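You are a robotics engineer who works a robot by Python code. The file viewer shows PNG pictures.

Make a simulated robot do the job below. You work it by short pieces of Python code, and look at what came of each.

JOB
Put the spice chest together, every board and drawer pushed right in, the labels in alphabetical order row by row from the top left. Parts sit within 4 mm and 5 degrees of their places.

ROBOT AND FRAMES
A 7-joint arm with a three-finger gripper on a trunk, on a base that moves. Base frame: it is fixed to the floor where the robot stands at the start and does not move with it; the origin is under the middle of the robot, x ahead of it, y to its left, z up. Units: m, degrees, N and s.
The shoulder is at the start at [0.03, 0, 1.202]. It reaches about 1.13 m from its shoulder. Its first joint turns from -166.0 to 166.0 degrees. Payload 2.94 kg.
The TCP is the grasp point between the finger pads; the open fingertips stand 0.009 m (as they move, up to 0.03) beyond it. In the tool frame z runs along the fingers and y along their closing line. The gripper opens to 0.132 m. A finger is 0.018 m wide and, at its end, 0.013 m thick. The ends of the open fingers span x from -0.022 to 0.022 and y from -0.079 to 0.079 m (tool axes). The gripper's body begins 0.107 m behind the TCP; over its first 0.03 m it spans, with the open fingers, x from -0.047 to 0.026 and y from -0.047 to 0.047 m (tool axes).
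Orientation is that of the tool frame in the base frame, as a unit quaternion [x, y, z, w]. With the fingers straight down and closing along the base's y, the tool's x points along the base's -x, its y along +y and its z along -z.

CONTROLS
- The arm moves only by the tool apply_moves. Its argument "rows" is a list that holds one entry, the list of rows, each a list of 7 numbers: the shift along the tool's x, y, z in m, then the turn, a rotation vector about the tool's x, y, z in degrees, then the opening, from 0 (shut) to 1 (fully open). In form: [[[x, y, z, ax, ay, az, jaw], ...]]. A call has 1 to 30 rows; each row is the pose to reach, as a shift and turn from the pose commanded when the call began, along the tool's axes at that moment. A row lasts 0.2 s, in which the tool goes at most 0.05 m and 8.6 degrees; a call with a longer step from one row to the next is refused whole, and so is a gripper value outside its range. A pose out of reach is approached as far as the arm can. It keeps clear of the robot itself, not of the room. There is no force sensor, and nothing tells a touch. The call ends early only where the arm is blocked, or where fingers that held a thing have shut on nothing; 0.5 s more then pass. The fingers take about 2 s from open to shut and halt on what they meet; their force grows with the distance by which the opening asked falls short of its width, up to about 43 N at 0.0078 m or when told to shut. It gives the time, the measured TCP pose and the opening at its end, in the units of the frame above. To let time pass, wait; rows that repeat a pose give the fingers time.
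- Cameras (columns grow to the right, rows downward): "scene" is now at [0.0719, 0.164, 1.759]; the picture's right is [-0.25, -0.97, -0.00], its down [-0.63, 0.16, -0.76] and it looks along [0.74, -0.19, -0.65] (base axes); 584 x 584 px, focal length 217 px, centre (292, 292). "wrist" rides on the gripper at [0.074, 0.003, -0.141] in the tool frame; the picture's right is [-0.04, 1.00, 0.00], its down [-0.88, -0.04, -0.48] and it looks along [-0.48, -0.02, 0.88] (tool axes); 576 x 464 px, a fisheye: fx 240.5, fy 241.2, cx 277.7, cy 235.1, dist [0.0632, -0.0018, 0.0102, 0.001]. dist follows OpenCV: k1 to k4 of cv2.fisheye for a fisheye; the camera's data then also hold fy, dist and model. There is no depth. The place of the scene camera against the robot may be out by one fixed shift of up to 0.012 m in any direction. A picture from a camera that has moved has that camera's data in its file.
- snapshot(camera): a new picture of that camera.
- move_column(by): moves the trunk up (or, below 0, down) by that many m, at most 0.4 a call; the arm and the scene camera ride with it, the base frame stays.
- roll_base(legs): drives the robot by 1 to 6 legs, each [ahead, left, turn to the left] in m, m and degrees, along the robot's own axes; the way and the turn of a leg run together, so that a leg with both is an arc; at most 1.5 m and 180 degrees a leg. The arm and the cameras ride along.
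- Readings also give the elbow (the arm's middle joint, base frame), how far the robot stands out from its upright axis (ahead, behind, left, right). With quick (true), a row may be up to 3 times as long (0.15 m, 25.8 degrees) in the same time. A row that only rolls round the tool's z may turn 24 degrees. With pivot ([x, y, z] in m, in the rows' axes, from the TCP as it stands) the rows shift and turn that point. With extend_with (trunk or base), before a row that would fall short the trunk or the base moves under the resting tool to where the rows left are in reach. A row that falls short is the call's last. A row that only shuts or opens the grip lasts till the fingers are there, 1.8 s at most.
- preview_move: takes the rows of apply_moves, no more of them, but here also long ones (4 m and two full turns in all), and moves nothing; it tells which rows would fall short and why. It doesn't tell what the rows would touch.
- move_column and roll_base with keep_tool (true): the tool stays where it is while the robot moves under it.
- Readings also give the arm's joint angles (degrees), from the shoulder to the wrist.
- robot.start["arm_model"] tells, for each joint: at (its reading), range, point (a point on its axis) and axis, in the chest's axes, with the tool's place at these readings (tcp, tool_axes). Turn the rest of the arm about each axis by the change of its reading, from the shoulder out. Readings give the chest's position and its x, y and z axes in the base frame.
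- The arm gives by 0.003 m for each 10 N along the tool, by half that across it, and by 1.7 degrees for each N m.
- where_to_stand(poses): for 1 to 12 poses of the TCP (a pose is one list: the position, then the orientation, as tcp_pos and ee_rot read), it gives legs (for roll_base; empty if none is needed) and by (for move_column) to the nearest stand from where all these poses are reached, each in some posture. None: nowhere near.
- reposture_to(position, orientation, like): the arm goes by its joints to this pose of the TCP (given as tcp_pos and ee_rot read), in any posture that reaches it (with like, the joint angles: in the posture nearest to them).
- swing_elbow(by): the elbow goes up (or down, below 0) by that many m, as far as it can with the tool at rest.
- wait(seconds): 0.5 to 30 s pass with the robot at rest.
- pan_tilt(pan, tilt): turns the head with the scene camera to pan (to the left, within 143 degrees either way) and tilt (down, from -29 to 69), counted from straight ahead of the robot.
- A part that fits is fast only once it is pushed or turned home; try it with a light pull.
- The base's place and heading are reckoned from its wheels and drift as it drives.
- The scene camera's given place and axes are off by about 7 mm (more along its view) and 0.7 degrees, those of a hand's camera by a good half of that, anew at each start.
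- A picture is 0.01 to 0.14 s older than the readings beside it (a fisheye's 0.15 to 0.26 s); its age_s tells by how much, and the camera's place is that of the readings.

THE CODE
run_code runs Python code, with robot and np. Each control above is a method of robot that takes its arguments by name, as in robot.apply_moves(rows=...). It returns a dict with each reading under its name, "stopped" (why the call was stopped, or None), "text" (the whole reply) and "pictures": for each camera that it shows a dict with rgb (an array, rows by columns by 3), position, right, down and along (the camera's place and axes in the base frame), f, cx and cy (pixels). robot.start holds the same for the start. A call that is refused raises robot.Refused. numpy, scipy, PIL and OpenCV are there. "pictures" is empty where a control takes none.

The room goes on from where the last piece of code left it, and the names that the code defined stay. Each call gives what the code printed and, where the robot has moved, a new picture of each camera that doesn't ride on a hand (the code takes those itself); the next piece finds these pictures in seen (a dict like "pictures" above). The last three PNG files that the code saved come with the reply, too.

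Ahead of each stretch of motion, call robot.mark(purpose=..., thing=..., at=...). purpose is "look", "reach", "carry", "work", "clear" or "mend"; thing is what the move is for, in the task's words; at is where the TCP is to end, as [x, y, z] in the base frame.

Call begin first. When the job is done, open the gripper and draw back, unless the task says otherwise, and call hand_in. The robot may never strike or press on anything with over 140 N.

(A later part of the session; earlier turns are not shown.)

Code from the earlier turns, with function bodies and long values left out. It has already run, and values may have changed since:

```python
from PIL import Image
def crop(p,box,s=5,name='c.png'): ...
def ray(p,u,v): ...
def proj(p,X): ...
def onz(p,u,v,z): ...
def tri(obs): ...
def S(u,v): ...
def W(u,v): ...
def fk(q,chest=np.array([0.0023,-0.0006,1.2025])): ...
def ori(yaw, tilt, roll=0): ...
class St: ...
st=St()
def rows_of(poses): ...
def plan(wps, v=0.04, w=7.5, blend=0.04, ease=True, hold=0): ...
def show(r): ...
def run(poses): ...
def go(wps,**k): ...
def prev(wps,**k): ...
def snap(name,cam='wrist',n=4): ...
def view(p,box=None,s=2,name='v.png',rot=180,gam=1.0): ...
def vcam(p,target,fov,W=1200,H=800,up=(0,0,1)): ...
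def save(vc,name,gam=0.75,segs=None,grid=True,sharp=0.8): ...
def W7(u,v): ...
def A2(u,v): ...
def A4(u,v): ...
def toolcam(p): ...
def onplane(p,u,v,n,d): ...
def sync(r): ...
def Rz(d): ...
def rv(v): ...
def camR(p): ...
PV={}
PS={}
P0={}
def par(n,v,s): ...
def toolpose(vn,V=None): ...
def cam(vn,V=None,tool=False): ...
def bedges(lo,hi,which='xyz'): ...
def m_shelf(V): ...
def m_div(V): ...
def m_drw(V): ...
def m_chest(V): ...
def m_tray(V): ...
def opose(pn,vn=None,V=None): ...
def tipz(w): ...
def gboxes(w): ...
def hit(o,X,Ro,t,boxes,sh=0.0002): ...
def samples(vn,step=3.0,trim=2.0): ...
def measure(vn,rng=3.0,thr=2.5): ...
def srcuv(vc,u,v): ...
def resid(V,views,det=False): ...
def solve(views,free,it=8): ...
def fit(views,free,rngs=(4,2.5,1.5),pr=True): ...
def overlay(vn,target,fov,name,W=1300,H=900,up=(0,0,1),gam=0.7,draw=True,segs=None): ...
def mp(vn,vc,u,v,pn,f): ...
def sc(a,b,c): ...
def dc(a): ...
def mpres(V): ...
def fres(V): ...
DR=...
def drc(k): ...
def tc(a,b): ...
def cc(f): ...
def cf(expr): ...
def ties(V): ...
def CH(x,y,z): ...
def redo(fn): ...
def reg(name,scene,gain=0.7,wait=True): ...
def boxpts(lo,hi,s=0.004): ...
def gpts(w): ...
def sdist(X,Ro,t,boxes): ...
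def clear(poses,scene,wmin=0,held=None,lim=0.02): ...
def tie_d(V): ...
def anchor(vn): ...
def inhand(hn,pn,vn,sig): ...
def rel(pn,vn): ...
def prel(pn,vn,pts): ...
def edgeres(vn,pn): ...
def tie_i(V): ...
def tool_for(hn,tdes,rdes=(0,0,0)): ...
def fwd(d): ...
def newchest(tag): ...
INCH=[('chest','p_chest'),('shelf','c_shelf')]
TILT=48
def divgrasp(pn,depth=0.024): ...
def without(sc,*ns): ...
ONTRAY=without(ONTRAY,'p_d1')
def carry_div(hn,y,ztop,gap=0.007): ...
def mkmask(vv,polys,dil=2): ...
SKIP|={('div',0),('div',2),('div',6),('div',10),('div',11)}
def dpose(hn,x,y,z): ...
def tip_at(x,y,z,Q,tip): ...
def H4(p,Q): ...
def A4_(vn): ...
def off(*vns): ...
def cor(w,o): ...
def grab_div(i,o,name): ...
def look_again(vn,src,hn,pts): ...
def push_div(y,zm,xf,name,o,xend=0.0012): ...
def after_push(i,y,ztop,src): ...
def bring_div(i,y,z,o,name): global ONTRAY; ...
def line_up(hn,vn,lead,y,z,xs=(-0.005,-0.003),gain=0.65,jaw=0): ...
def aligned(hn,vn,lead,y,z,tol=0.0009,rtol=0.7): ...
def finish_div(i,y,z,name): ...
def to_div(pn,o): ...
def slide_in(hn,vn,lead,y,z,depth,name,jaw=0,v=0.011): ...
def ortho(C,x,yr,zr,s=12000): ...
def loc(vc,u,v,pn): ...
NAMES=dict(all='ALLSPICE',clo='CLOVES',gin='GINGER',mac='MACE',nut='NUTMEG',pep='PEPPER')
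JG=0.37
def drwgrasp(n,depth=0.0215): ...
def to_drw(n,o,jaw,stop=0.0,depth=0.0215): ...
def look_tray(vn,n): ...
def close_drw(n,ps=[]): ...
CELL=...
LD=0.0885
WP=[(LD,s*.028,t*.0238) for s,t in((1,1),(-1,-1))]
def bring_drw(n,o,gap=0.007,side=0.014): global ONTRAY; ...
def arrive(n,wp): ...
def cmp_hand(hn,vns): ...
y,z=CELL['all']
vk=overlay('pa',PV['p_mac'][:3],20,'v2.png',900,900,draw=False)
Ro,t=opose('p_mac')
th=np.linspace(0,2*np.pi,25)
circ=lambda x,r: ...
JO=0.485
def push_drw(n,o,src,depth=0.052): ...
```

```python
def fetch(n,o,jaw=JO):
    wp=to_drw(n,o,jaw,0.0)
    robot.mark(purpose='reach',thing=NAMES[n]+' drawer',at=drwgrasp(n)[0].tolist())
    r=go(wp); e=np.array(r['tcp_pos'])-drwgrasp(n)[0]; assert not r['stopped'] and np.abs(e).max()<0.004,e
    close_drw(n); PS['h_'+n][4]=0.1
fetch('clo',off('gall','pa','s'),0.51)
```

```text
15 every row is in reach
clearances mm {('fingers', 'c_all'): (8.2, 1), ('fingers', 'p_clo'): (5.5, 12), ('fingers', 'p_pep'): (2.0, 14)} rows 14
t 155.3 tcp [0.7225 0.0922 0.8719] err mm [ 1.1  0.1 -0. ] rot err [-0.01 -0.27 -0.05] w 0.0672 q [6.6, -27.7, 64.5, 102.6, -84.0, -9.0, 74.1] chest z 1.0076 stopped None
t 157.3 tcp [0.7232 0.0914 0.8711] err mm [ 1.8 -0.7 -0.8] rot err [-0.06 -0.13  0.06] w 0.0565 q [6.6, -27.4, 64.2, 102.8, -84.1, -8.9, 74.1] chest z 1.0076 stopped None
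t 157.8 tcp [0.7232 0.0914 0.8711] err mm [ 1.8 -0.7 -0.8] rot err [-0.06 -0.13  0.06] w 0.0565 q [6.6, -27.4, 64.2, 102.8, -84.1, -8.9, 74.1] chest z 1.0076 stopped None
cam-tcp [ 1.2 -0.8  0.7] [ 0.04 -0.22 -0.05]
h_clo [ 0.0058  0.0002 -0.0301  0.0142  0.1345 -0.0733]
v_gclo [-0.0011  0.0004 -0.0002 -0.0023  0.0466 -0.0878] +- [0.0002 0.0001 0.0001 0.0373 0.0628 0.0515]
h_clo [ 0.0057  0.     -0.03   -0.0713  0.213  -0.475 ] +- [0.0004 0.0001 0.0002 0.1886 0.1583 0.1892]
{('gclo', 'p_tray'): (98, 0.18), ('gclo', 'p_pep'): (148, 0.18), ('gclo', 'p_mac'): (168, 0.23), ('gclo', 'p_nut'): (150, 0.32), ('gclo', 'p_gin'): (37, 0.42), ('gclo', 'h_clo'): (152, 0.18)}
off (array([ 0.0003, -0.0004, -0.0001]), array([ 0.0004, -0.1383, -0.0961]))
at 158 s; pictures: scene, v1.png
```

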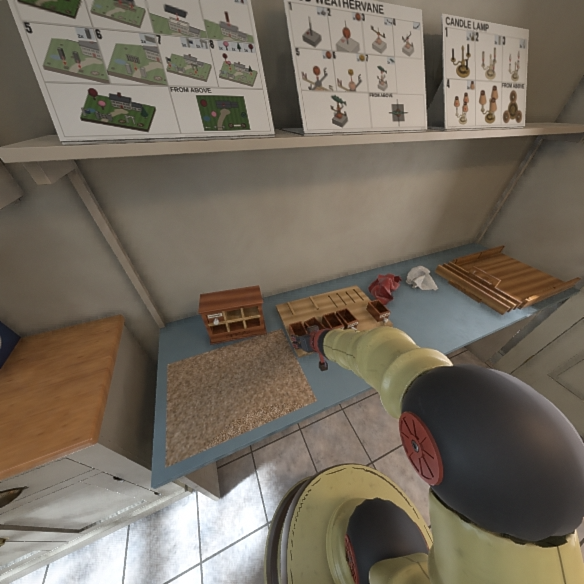

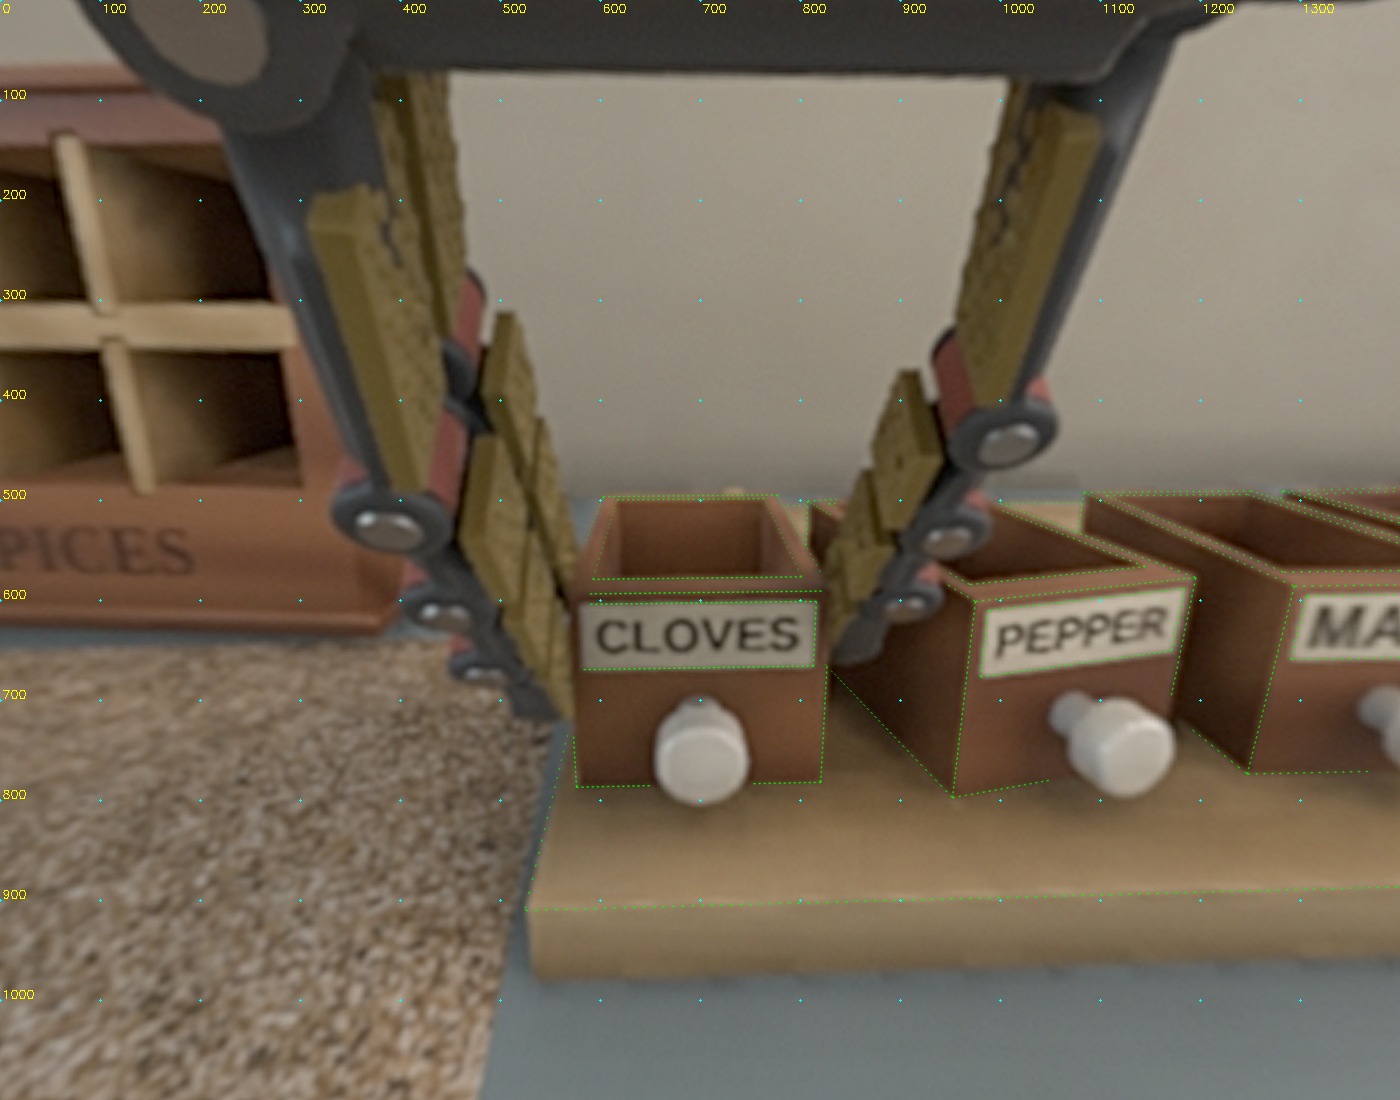

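```python
def bring_drw(n,o,gap=0.007,side=0.014,zs=(0.94,0.935,0.93,0.925),zl=None):
    global ONTRAY
    hn='h_'+n; ONTRAY=without(ONTRAY,'p_'+n); y,z=CELL[n]
    T,Qc=tool_for(hn,(-LD-gap,y,z)); P=st.p.copy(); Q0=st.R; xs=T[0]-side
    for zc in zs:
        wp=[(P+[0,0,0.012],Q0,JG,0.012)]
        if zl is None: wp+=[(np.array([P[0]-0.012,P[1],zc]),Q0,JG,0.03)]
        if P[1]<0.05: wp+=[((xs+0.004,0.08,zl or zc),ori(3 if zl is None else 8,TILT,0),JG)]
        wp+=[((xs,0.17,zc),Qc,JG)]
        wp+=[cor(w,o) for w in[(T+fwd(-side)+[0,-0.012,0],Qc,JG),(T+fwd(-side+0.005),Qc,JG,0.015),(T,Qc,JG,0.007 if side<0.02 else 0.011)]]
        r=prev(wp)
        if 'every row is in reach' in r['text']: break
    res=clear(plan(wp),INCH+ONTRAY,0.056,('drw',hn),lim=0.015); assert 'every row is in reach' in r['text']
    assert all(v[0]>4 or v[1]<=2 for v in res.values())
    return wp
arrive('clo',bring_drw('clo',off('t3','t4','tall'),zs=(0.915,0.905),zl=0.9))
```

```text
12 every row is in reach
clearances mm {('fingers', 'p_pep'): (7.7, 1), ('held', 'p_tray'): (3.7, 1), ('held', 'p_pep'): (8.8, 1), ('held', 'p_chest'): (6.1, 12), ('held', 'c_shelf'): (8.1, 12), ('held', 'c_d4'): (6.3, 12), ('held', 'c_d3'): (9.1, 12), ('held', 'c_all'): (10.2, 12)} rows 12
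t 160.7 tcp [0.736  0.3389 0.9788] err mm [ 1.5 -0.9 -0.5] rot err [ 0.13 -0.06  0.2 ] w 0.0565 q [-30.6, -12.1, 37.6, 103.8, -58.7, 22.3, 79.4] chest z 1.0067 stopped None
t 161.2 tcp [0.7361 0.3391 0.9787] err mm [ 1.6 -0.7 -0.6] rot err [ 0.13 -0.06  0.2 ] w 0.0565 q [-30.6, -12.1, 37.7, 103.8, -58.8, 22.3, 79.4] chest z 1.0067 stopped None
cam-tcp [-0.   0.4  0.5] [ 0.09 -0.13  0.11]
v_tclo [-0.0018  0.0007 -0.0012  0.0132 -0.0972  0.2081] +- [0.0002 0.0004 0.0002 0.062  0.0747 0.1437]
h_clo [ 0.0059  0.0001 -0.03   -0.0767  0.2098 -0.7102] +- [0.0004 0.0001 0.0002 0.1852 0.0947 0.2055]
c_shelf [ 0.0461 -0.0002 -0.0006  0.      0.     -0.0497] +- [0.0006 0.0003 0.0003 0.     0.     0.2484]
c_d1 [ 0.0479  0.033  -0.0054  0.      0.      0.    ] +- [0.0011 0.0007 0.0004 0.     0.     0.    ]
c_d2 [ 0.0482 -0.0336 -0.0055  0.      0.      0.    ] +- [0.0011 0.0007 0.0004 0.     0.     0.    ]
c_d3 [0.0479 0.0333 0.0582 0.     0.     0.    ] +- [0.0023 0.0004 0.0004 0.     0.     0.    ]
c_d4 [ 0.0458 -0.0343  0.0583  0.      0.      0.    ] +- [0.0023 0.0004 0.0004 0.     0.     0.    ]
c_all [0.0028 0.0655 0.0307 0.     0.     0.0284] +- [0.0032 0.0005 0.0007 0.     0.     0.6992]
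{('tclo', 'p_chest'): (161, 0.11), ('tclo', 'c_shelf'): (21, 0.12), ('tclo', 'c_d1'): (2, 0.1), ('tclo', 'c_d2'): (2, 0.07), ('tclo', 'c_d3'): (9, 0.18), ('tclo', 'c_d4'): (12, 0.11), ('tclo', 'c_all'): (5, 0.21), ('tclo', 'h_clo'): (139, 0.16)}
off (array([-0.0011,  0.0006, -0.0011]), array([ 0.1183, -0.2012,  0.3529]))
h_clo rot [ 0.16 -0.02  0.03] origin [-95.59   0.86  31.31]
   (0.0885, 0.028, 0.0238) [-7.11 28.85 55.23]
   (0.0885, -0.028, -0.0238) [ -7.06 -27.02   7.47]
at 161 s; pictures: scene, v1.png, v2.png
```

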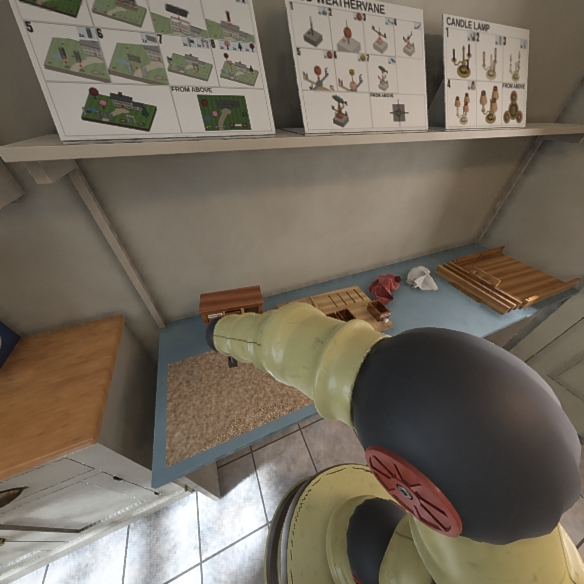

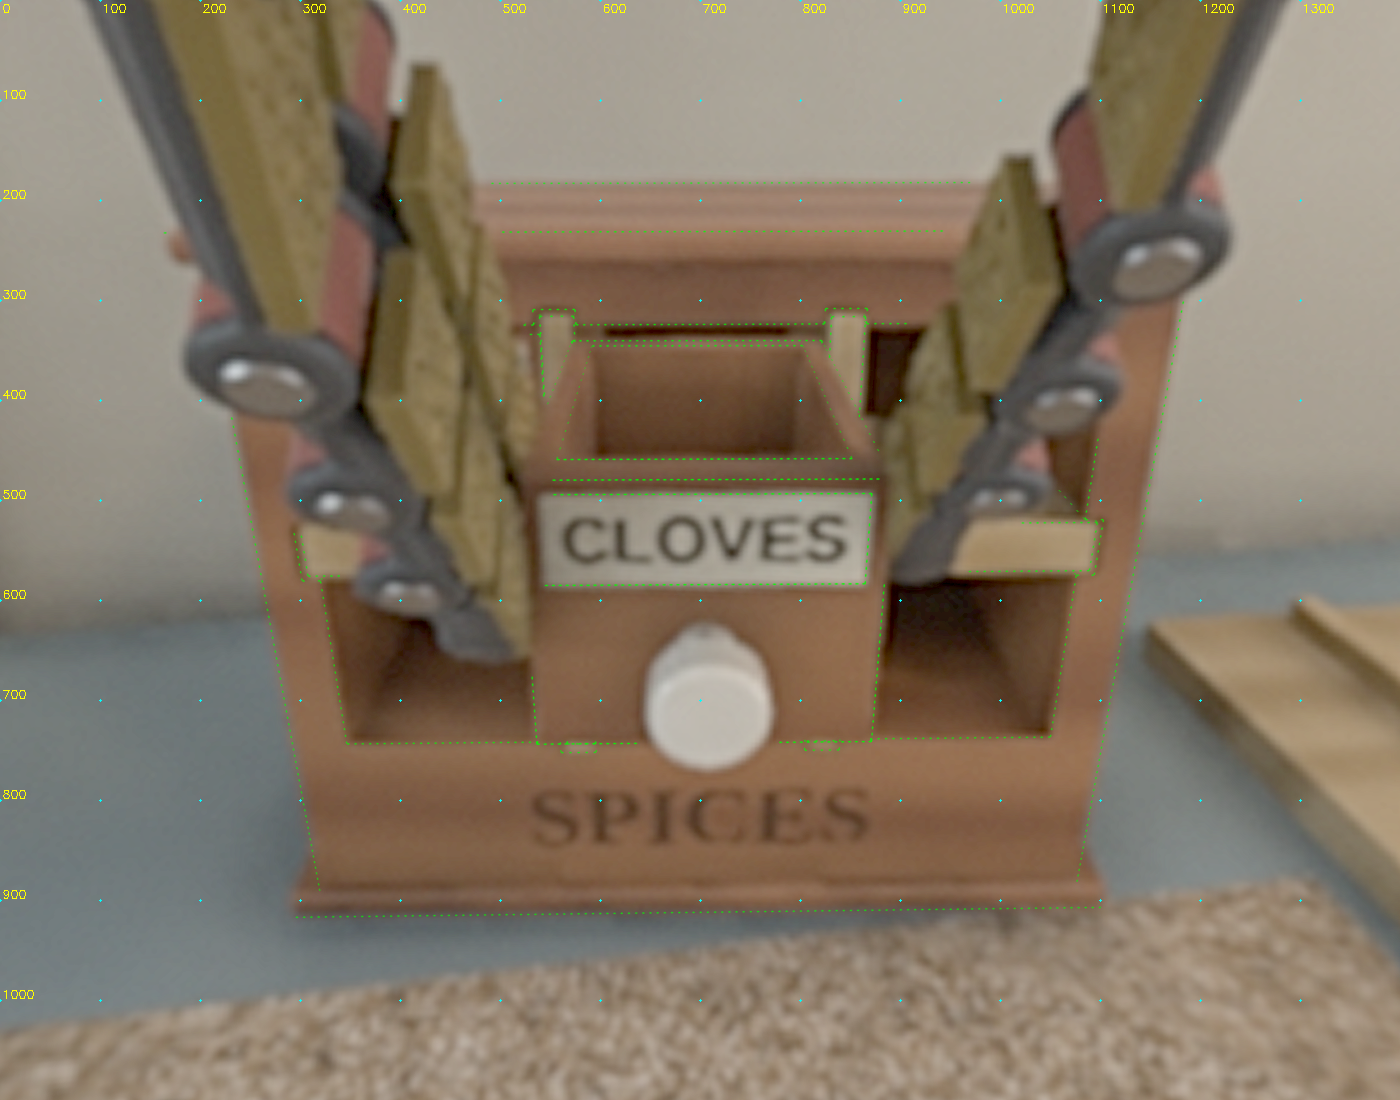

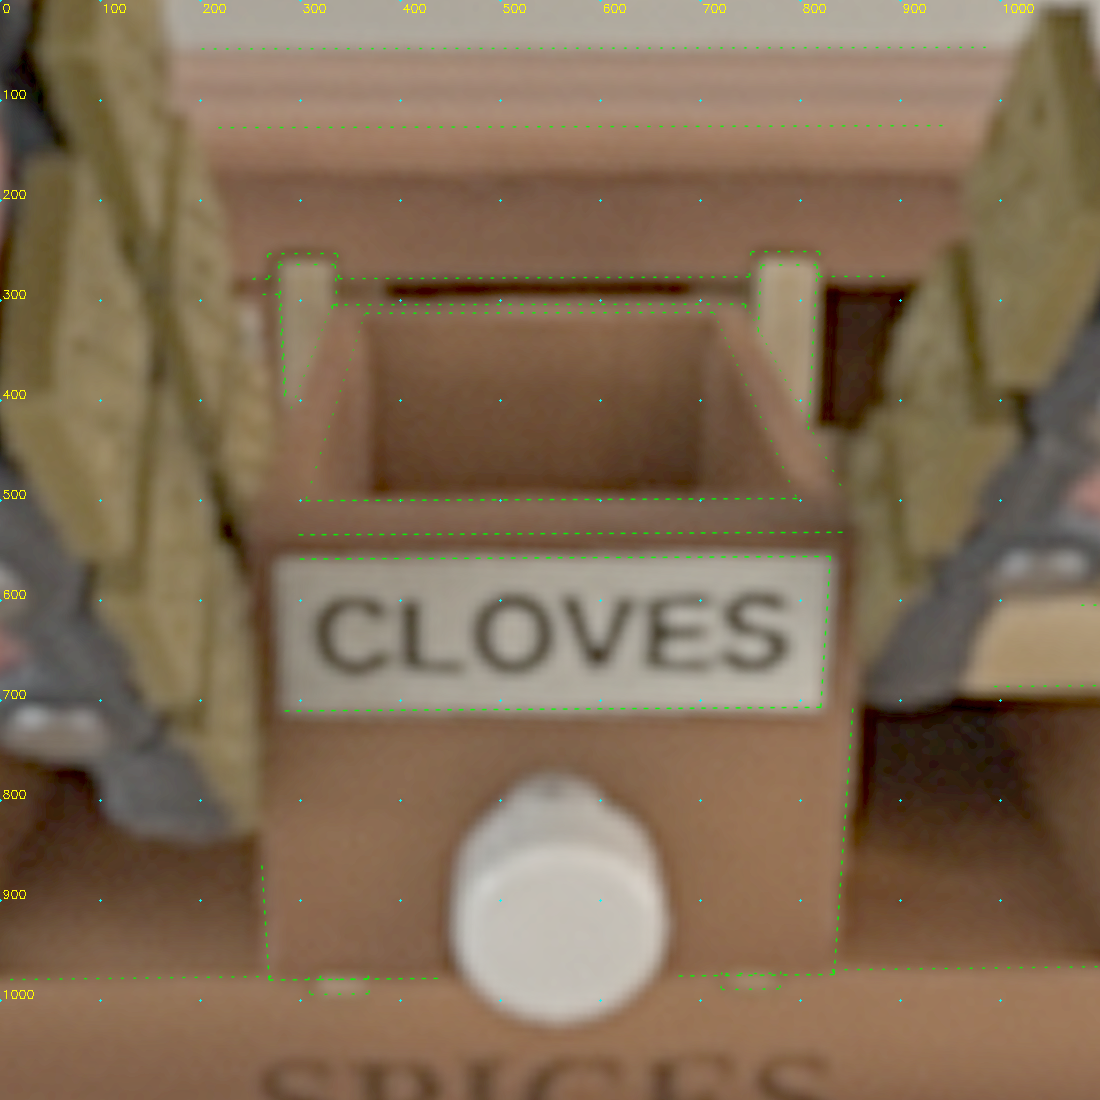

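```python
def reset_c():
    for m,pn in INCH[1:]: PV[pn][0]=P0[pn][0] if pn!='c_shelf' else 0.0457
P0['c_d1'][0]=0.0455; reset_c()
def finish_drw(n,dy=0.0,src=None):
    y,z=CELL[n]; src=src or 't'+n; reset_c(); aligned('h_'+n,src,(LD,0,0),y+dy,z,0.0016,0.75)
    slide_in('h_'+n,src,(LD,0,0),y+dy,z,0.052,NAMES[n]+' drawer',JG); push_drw(n,off(src),src)
finish_drw('clo',-0.0003)
```

```text
t 162.5 tcp [0.7481 0.3385 0.98  ] err mm [ 1.5 -0.3  0.3] rot err [ 0.03 -0.17  0.15] w 0.0565 q [-29.6, -10.5, 36.9, 102.7, -57.9, 21.7, 77.8] chest z 1.0067 stopped None
lag mm [0.4 0.1 0.5]
t 164.2 tcp [0.7953 0.338  0.9798] err mm [ 1.7 -1.6  0.1] rot err [ 0.07 -0.06  0.05] w 0.0565 q [-26.9, -3.9, 34.0, 98.1, -54.3, 20.6, 72.1] chest z 1.0074 stopped None
lag mm [ 0.6 -1.2  0.3]
clearances mm {('fingers', 'p_chest'): (6.0, 1), ('fingers', 'c_d3'): (7.4, 1), ('fingers', 'c_all'): (7.2, 1), ('fingers', 'c_clo'): (2.7, 1)} rows 7
clearances mm {('fingers', 'p_chest'): (6.0, 1), ('fingers', 'c_d3'): (7.4, 1), ('fingers', 'c_all'): (7.2, 1)} rows 14
t 167.6 tcp [0.7815 0.3039 0.9487] err mm [-1.4 -0.2 -1.6] rot err [ 0.13 -0.04 -0.02] w 0.0644 q [-24.1, -7.3, 39.8, 99.7, -62.7, 17.3, 79.6] chest z 1.0099 stopped None
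t 168.1 tcp [0.7817 0.3039 0.9486] err mm [-1.2 -0.2 -1.7] rot err [ 0.26 -0.14  0.28] w 0.0644 q [-24.0, -7.2, 39.7, 99.8, -62.7, 17.1, 79.4] chest z 1.0099 stopped None
cam-tcp [-0.3 -0.4 -0.6] [ 0.18 -0.08  0.26]
v_wclo [-0.0025  0.0011 -0.0006  0.0614 -0.1694  0.2513] +- [0.0002 0.0001 0.0001 0.0442 0.0789 0.0824]
c_clo [-0.0015 -0.0022  0.0312  0.      0.     -0.0725] +- [0.0013 0.0002 0.0003 0.     0.     0.1954]
{('wclo', 'p_chest'): (222, 0.14), ('wclo', 'c_shelf'): (80, 0.16), ('wclo', 'c_d1'): (18, 0.34), ('wclo', 'c_d2'): (34, 0.38), ('wclo', 'c_d4'): (45, 0.26), ('wclo', 'c_all'): (16, 0.16), ('wclo', 'c_clo'): (75, 0.22)}
off (array([-0.0031,  0.0008, -0.0016]), array([ 0.2746, -0.2731,  0.5202]))
at 168 s; pictures: scene, v1.png
```

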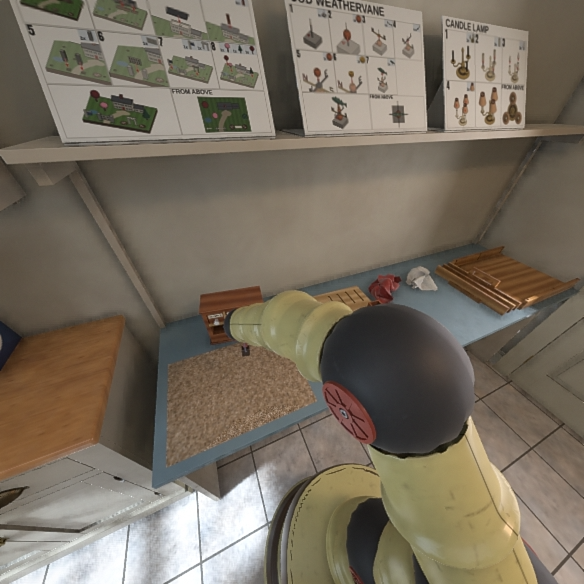

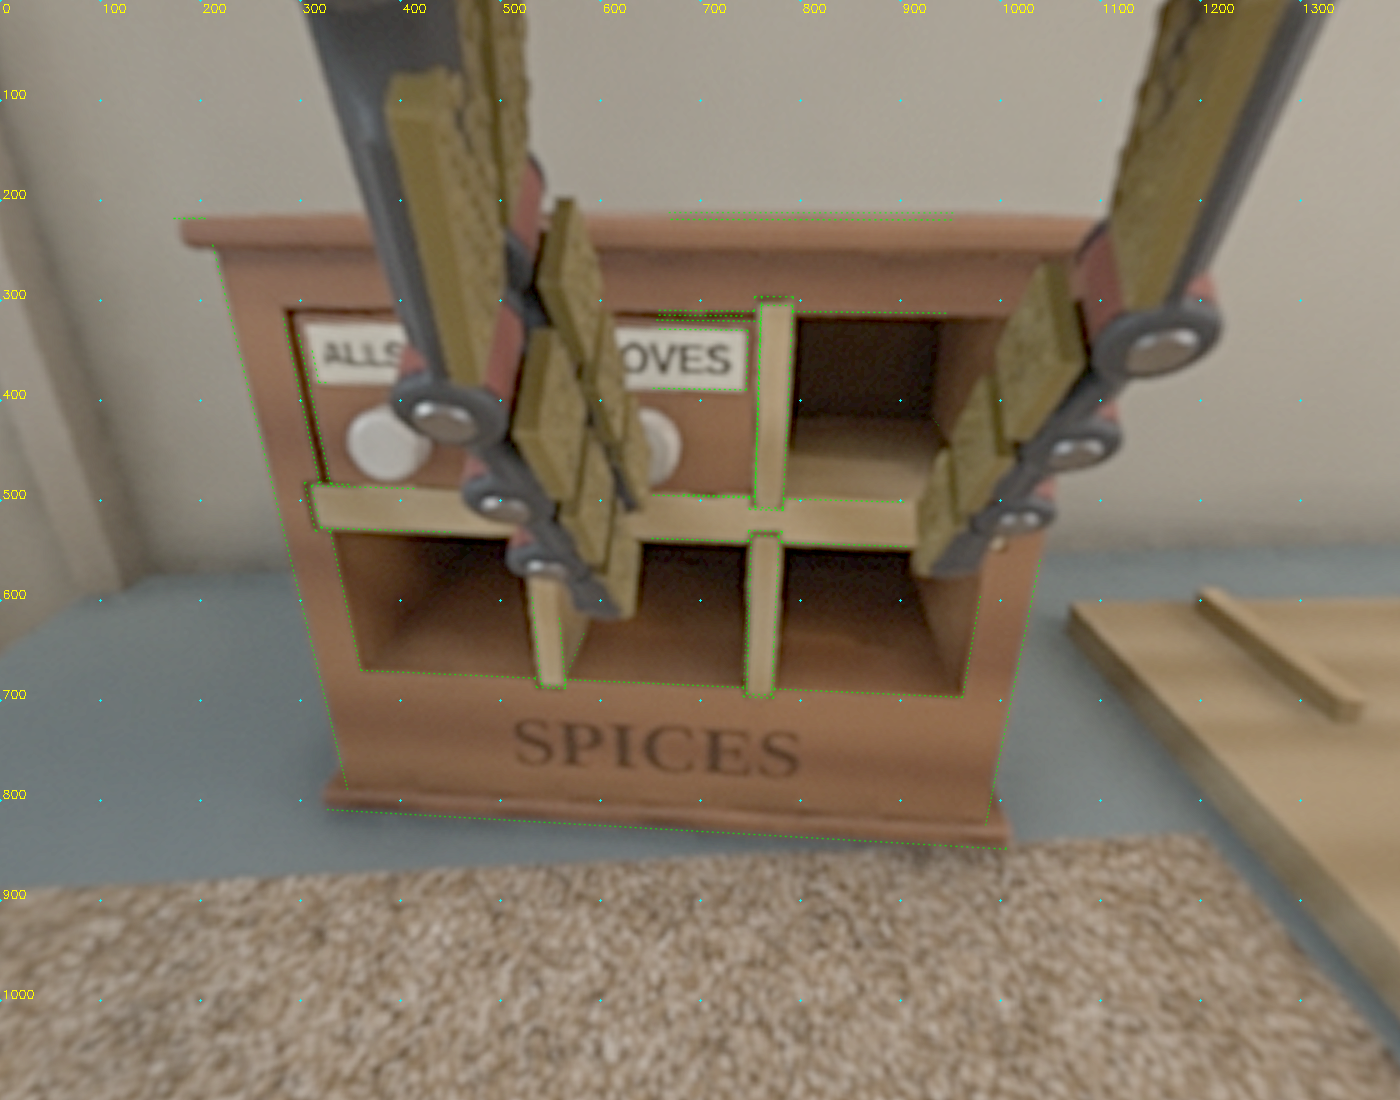

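```python
fit(['wclo'],['v_wclo','c_d4','c_d2','c_d1','c_shelf'],(1.5,)); reset_c()
fetch('gin',off('gall','pa','g4'),0.53)
```

```text
v_wclo [-0.0024  0.0011 -0.0004  0.0304 -0.1381  0.2373] +- [0.0002 0.0002 0.0001 0.0495 0.0786 0.0895]
c_d4 [ 0.0456 -0.0341  0.0583  0.      0.      0.    ] +- [0.0016 0.0001 0.0003 0.     0.     0.    ]
c_d2 [ 0.0464 -0.0339 -0.0055  0.      0.      0.    ] +- [0.001  0.0001 0.0004 0.     0.     0.    ]
c_d1 [ 0.0457  0.0334 -0.0055  0.      0.      0.    ] +- [0.0009 0.0003 0.0004 0.     0.     0.    ]
c_shelf [ 0.0459  0.     -0.0004  0.      0.      0.0379] +- [0.0006 0.0003 0.0003 0.     0.     0.1827]
{('wclo', 'p_chest'): (223, 0.12), ('wclo', 'c_shelf'): (80, 0.11), ('wclo', 'c_d1'): (18, 0.15), ('wclo', 'c_d2'): (34, 0.15), ('wclo', 'c_d4'): (45, 0.21), ('wclo', 'c_all'): (16, 0.14), ('wclo', 'c_clo'): (77, 0.27)}
22 every row is in reach
clearances mm {('fingers', 'c_clo'): (11.7, 1), ('fingers', 'p_gin'): (6.7, 21)} rows 21
t 173.6 tcp [ 0.7681 -0.2992  0.8719] err mm [ 0.6  0.7 -0.1] rot err [ 0.04 -0.21 -0.08] w 0.0692 q [46.7, 25.3, 17.5, 94.4, -111.0, -34.9, 70.7] chest z 1.0118 stopped None
t 174.9 tcp [ 0.7674 -0.3     0.8721] err mm [-0.1 -0.1  0.1] rot err [ 0.14 -0.1  -0.04] w 0.0565 q [46.7, 25.5, 17.4, 94.2, -111.4, -35.0, 71.1] chest z 1.0118 stopped None
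t 175.4 tcp [ 0.7674 -0.2999  0.8721] err mm [-0.1  0.   0.1] rot err [ 0.04 -0.11 -0.08] w 0.0565 q [46.7, 25.5, 17.4, 94.2, -111.3, -35.0, 71.0] chest z 1.0118 stopped None
cam-tcp [ 0.1 -0.1 -0. ] [ 0.09 -0.09 -0.12]
h_gin [ 0.0063 -0.0001 -0.0295 -0.1453  0.1989 -0.0779]
v_ggin [-0.0008  0.0001 -0.0009  0.1269 -0.1589  0.0195] +- [0.0002 0.0001 0.0002 0.0378 0.069  0.0567]
h_gin [ 0.0064  0.0002 -0.0295 -0.2057  0.1979 -0.7756] +- [0.0004 0.0001 0.0002 0.1795 0.1544 0.184 ]
{('ggin', 'p_tray'): (104, 0.2), ('ggin', 'p_pep'): (102, 0.36), ('ggin', 'p_mac'): (160, 0.28), ('ggin', 'p_nut'): (191, 0.24), ('ggin', 'h_gin'): (142, 0.18)}
off (array([-0.0008,  0.    , -0.0009]), array([ 0.1981, -0.2537, -0.0814]))
at 175 s; pictures: scene, v1.png
```

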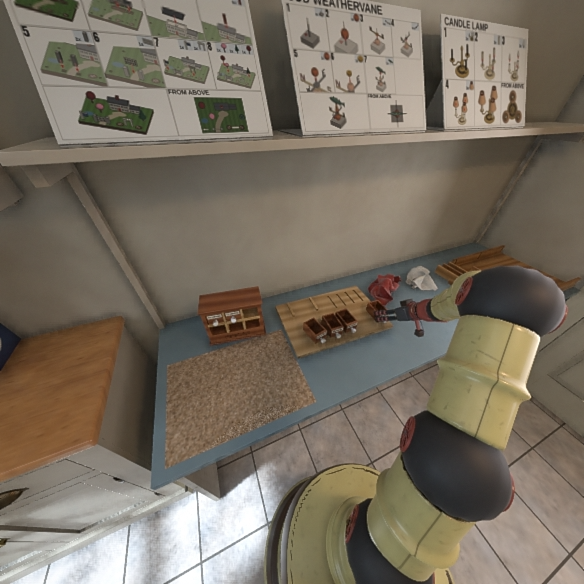

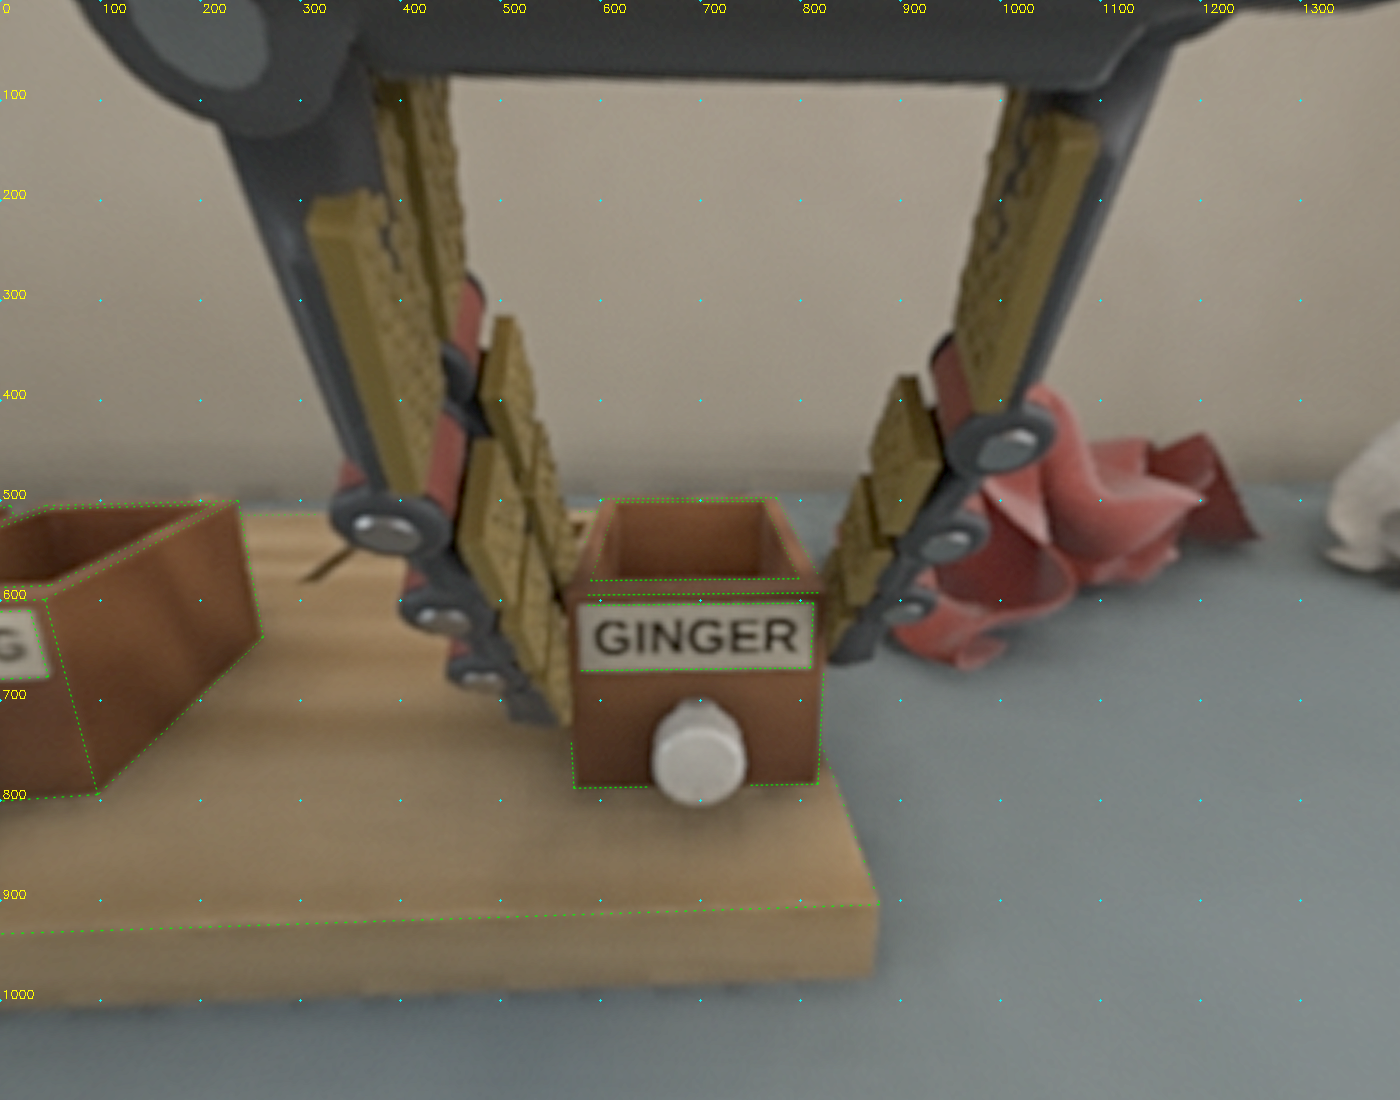

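```python
CELL['gin']=(-0.0672,0.0318)
arrive('gin',bring_drw('gin',off('t4','tclo')))
```

```text
21 every row is in reach
clearances mm {('held', 'p_tray'): (4.3, 1), ('held', 'p_chest'): (5.9, 21), ('held', 'c_shelf'): (7.8, 21), ('held', 'c_d4'): (7.5, 21), ('held', 'c_clo'): (11.7, 21)} rows 21
t 180.6 tcp [0.7365 0.2719 0.978 ] err mm [ 1.5 -0.1 -1. ] rot err [ 0.15 -0.09  0.08] w 0.0565 q [-21.9, -11.8, 31.4, 112.6, -62.2, 14.9, 77.0] chest z 1.0104 stopped None
t 181.1 tcp [0.7363 0.2724 0.9782] err mm [ 1.3  0.4 -0.8] rot err [ 0.15 -0.09  0.08] w 0.0565 q [-22.0, -11.8, 31.4, 112.6, -62.2, 15.0, 77.0] chest z 1.0105 stopped None
cam-tcp [ 0.8 -0.1 -1. ] [ 0.17 -0.24  0.23]
v_tgin [-0.0015 -0.0003 -0.0005  0.0264 -0.1071  0.1976] +- [0.0004 0.0004 0.0002 0.0538 0.0717 0.15  ]
h_gin [ 0.0063  0.0003 -0.0294 -0.1899  0.1946 -1.0917] +- [0.0004 0.0001 0.0002 0.1826 0.0945 0.1979]
c_shelf [ 0.0459 -0.     -0.0005  0.      0.     -0.0547] +- [0.0008 0.0005 0.0004 0.     0.     0.2847]
c_d1 [ 0.0444  0.0331 -0.0055  0.      0.      0.    ] +- [0.0009 0.0004 0.0004 0.     0.     0.    ]
c_d2 [ 0.0494 -0.0336 -0.0054  0.      0.      0.    ] +- [0.0011 0.0007 0.0004 0.     0.     0.    ]
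c_d3 [0.0446 0.0328 0.058  0.     0.     0.    ] +- [0.0013 0.0005 0.0004 0.     0.     0.    ]
c_d4 [ 0.0475 -0.0337  0.0582  0.      0.      0.    ] +- [0.0022 0.0004 0.0004 0.     0.     0.    ]
c_all [ 0.0012  0.0652  0.0306  0.      0.     -0.1432] +- [0.0011 0.0006 0.0003 0.     0.     0.56  ]
c_clo [ 0.0042 -0.0014  0.0308  0.      0.      0.0471] +- [0.0036 0.0006 0.0007 0.     0.     0.6995]
{('tgin', 'p_chest'): (162, 0.12), ('tgin', 'c_shelf'): (32, 0.13), ('tgin', 'c_d1'): (31, 0.18), ('tgin', 'c_d2'): (2, 0.11), ('tgin', 'c_d3'): (7, 0.12), ('tgin', 'c_d4'): (8, 0.15), ('tgin', 'c_all'): (54, 0.14), ('tgin', 'c_clo'): (3, 0.24), ('tgin', 'h_gin'): (134, 0.14)}
off (array([-0.0005, -0.0002, -0.0013]), array([ 0.1862, -0.2902,  0.3664]))
h_gin rot [ 0.21 -0.09 -0.18] origin [-95.09 -67.48  31.31]
   (0.0885, 0.028, 0.0238) [ -6.54 -39.85  55.35]
   (0.0885, -0.028, -0.0238) [ -6.64 -95.68   7.55]
at 181 s; pictures: scene, v1.png, v2.png
```

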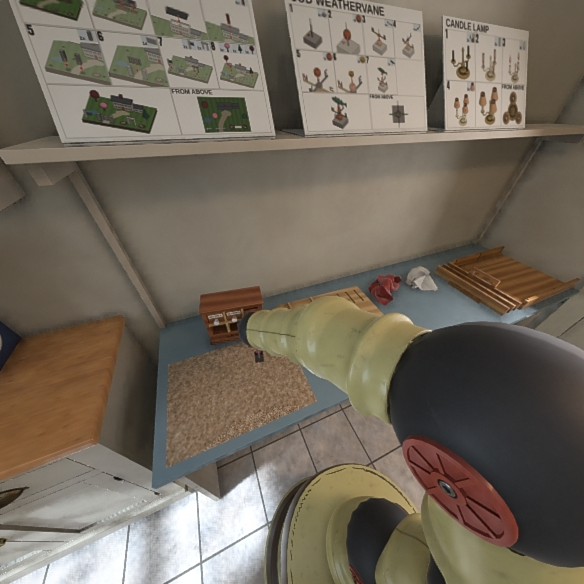

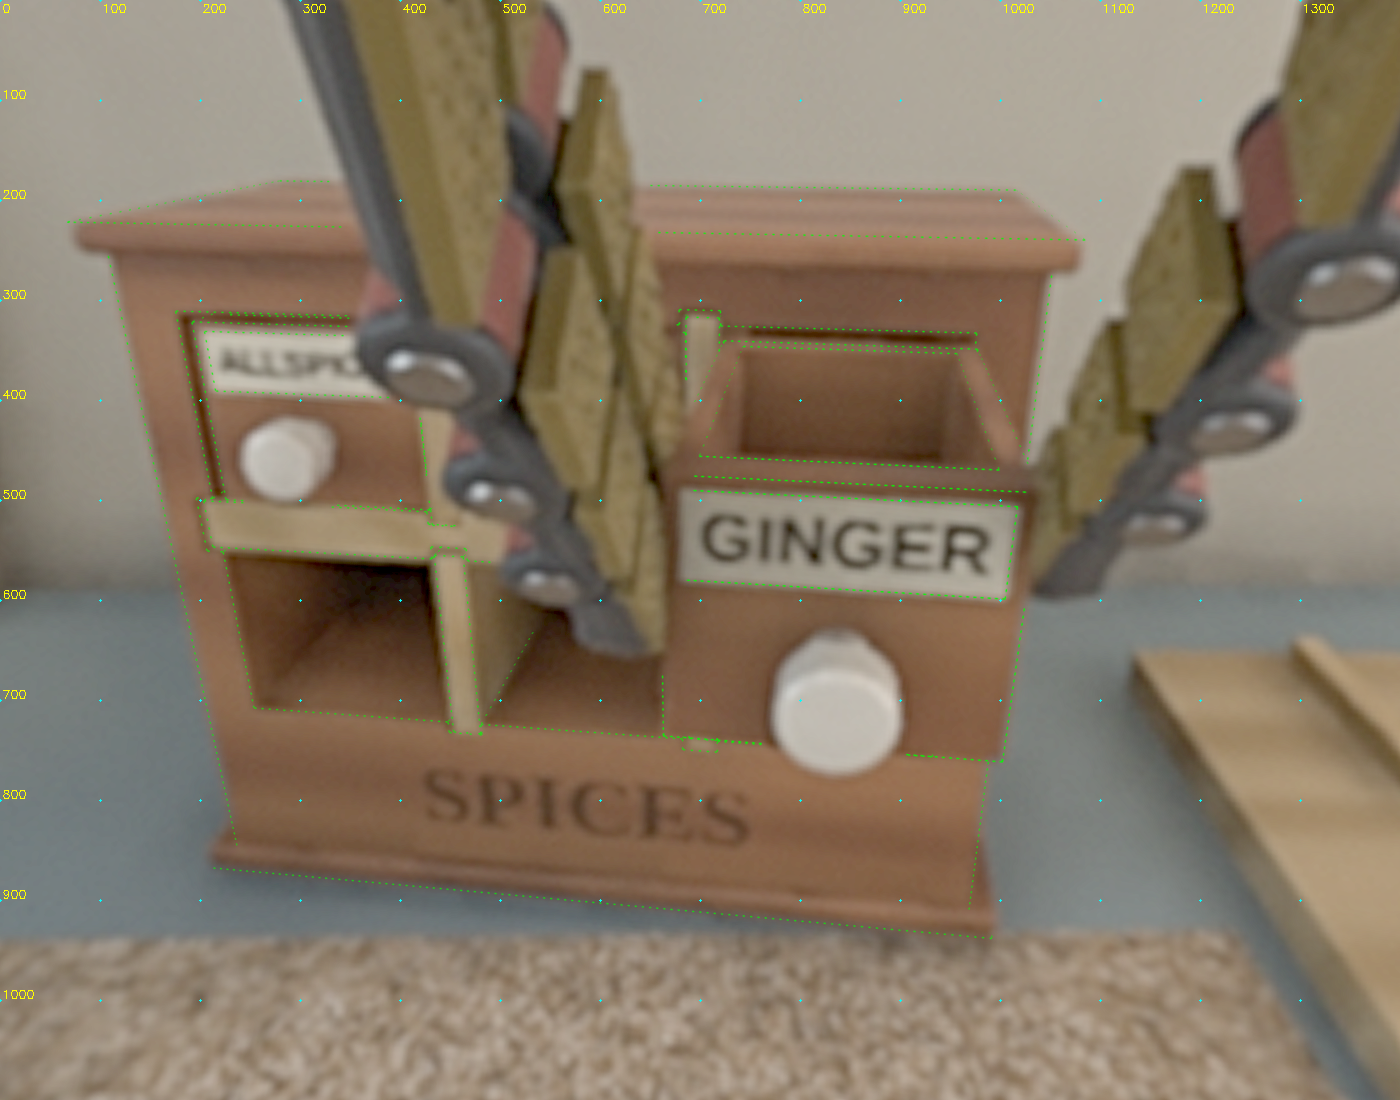

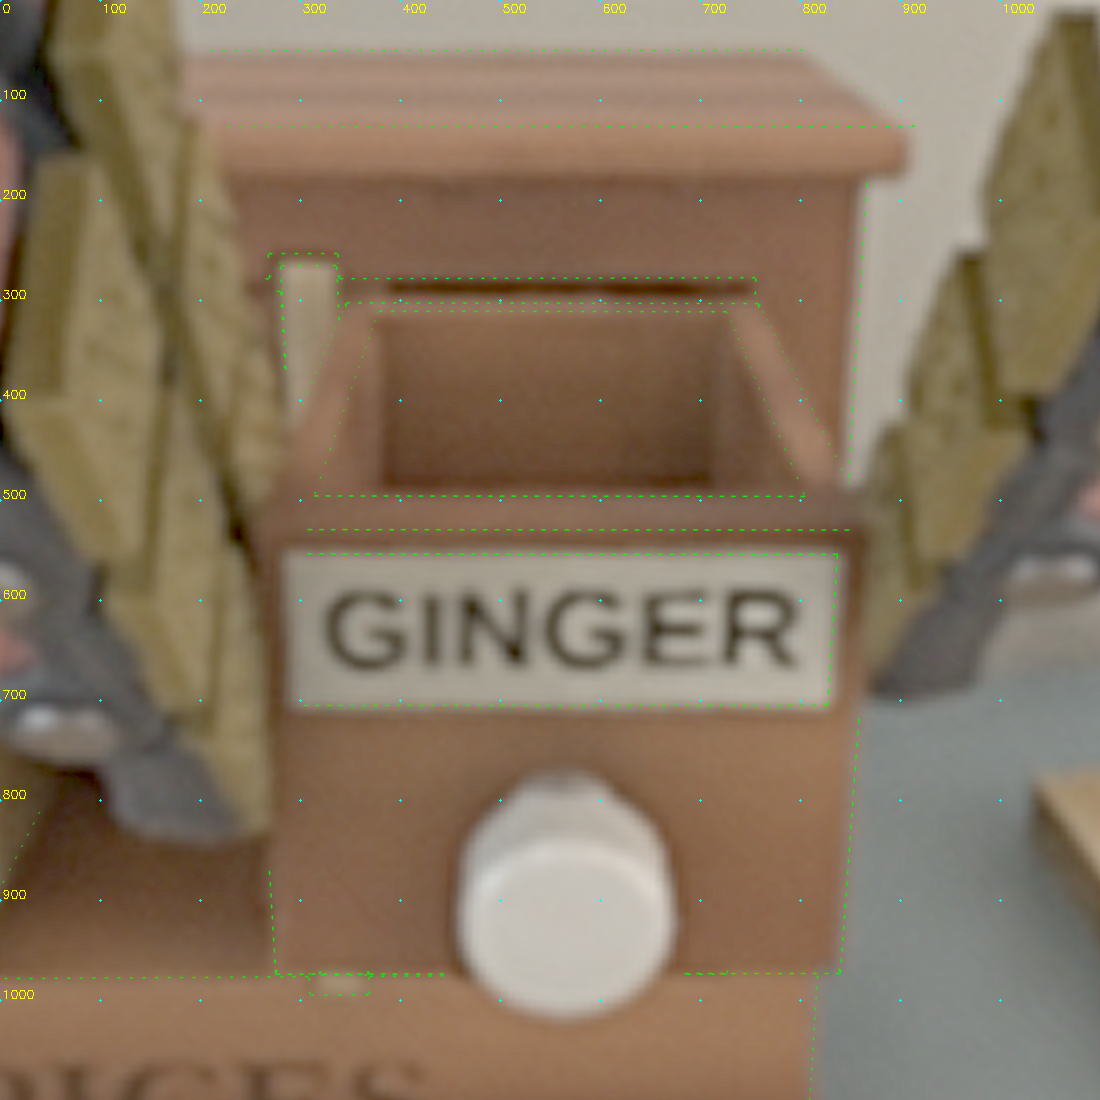

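```python
def push_drw(n,o,src,depth=0.052):
    y,z=CELL[n]; zk=z-0.007; xf=depth-LD; Q=ori(PV['p_chest'][5],TILT,0); tip=np.array([-0.021,JO*0.066+0.006,0.029]); P=st.p.copy()
    at=lambda x,yy,zz:tip_at(x,yy,zz,Q,tip)
    E=at(-0.0187,y,zk); par('c_'+n,[xf,y,z-0.001,0,0,0],np.array([.004,.001,.0007,0,0,.7]))
    robot.mark(purpose='work',thing=NAMES[n]+' drawer',at=E.tolist())
    j0=st.jaw; st.jaw=JO
    wp=[(at(xf-0.009,y+tip[1],zk+0.016),Q,JO,0.02),(at(xf-0.029,y+0.021,zk+0.004),Q,JO,0.02),(at(xf-0.031,y,zk),Q,JO,0.013),(at(xf-0.022,y,zk),Q,JO,0.007),(at(-0.025,y,zk),Q,JO,0.01),(E,Q,JO,0.004)]
    ps=[(P,st.R,JO)]+plan([cor(w,o) for w in wp]); res=clear(ps[:7],INCH+[('drw','c_'+n)],lim=0.01); res2=clear(ps,INCH,lim=0.01); st.jaw=j0
    assert min([v[0] for v in res2.values()]+[9])>2
    run(ps); P0['c_'+n][0]=PV['c_'+n][0]=0.001; INCH.append(('drw','c_'+n)); vn='w'+n
    reg(vn,list(INCH),0); P0['v_'+vn]=PV['v_'+src].copy(); PV['v_'+vn]=PV['v_'+src].copy(); PS['v_'+vn]=np.array([.002,.001,.001,.1,.1,.2])
    fit([vn],['v_'+vn,'c_'+n],(4,2,1.5)); print('off',off(vn)); overlay(vn,CH(0,y*.5-0.015,-0.01),85,'v1.png',1400,1100,gam=0.55)
finish_drw('gin',-0.0003)
```

```text
t 182.2 tcp [0.7486 0.2724 0.978 ] err mm [ 2.  -0.  -1.3] rot err [ 0.1   0.06 -0.43] w 0.0565 q [-21.7, -9.8, 30.6, 111.3, -61.1, 15.4, 76.1] chest z 1.0105 stopped None
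lag mm [ 0.9 -0.3 -0.5]
t 183.7 tcp [0.7957 0.2737 0.9777] err mm [ 2.1  0.5 -1.6] rot err [-0.09 -0.2  -0.26] w 0.0565 q [-19.7, -2.9, 27.3, 106.7, -57.5, 14.5, 70.8] chest z 1.0103 stopped None
lag mm [ 1.   0.2 -0.8]
clearances mm {('fingers', 'p_chest'): (7.2, 1), ('fingers', 'c_d4'): (8.5, 1), ('fingers', 'c_clo'): (8.2, 1), ('fingers', 'c_gin'): (3.5, 1)} rows 7
clearances mm {('fingers', 'p_chest'): (7.2, 1), ('fingers', 'c_d4'): (8.5, 1), ('fingers', 'c_clo'): (8.2, 1)} rows 14
t 187.2 tcp [0.7822 0.2357 0.95  ] err mm [-1.3  0.  -0.5] rot err [-0.17 -0.24 -0.02] w 0.0645 q [-16.0, -7.5, 35.7, 105.9, -65.1, 11.7, 76.2] chest z 1.0109 stopped None
t 187.7 tcp [0.7825 0.2357 0.9499] err mm [-1.   0.  -0.6] rot err [-0.1  -0.24  0.13] w 0.0645 q [-16.0, -7.5, 35.7, 106.0, -65.1, 11.4, 76.0] chest z 1.0109 stopped None
cam-tcp [-0.6  1.1 -0.7] [-0.08 -0.17  0.09]
v_wgin [-0.001  -0.0007 -0.0002 -0.0087 -0.1003  0.35  ] +- [0.0003 0.0001 0.0002 0.0423 0.0735 0.0835]
c_gin [-0.0024 -0.0675  0.0314  0.      0.     -0.0376] +- [0.0013 0.0002 0.0003 0.     0.     0.6604]
{('wgin', 'p_chest'): (254, 0.13), ('wgin', 'c_shelf'): (84, 0.14), ('wgin', 'c_d1'): (34, 0.25), ('wgin', 'c_d2'): (21, 0.34), ('wgin', 'c_d3'): (41, 0.48), ('wgin', 'c_all'): (73, 0.3), ('wgin', 'c_clo'): (8, 0.45), ('wgin', 'c_gin'): (48, 0.37)}
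off (array([-0.0018, -0.0001, -0.0008]), array([-0.0973, -0.2966,  0.4525]))
at 188 s; pictures: scene, v1.png
```

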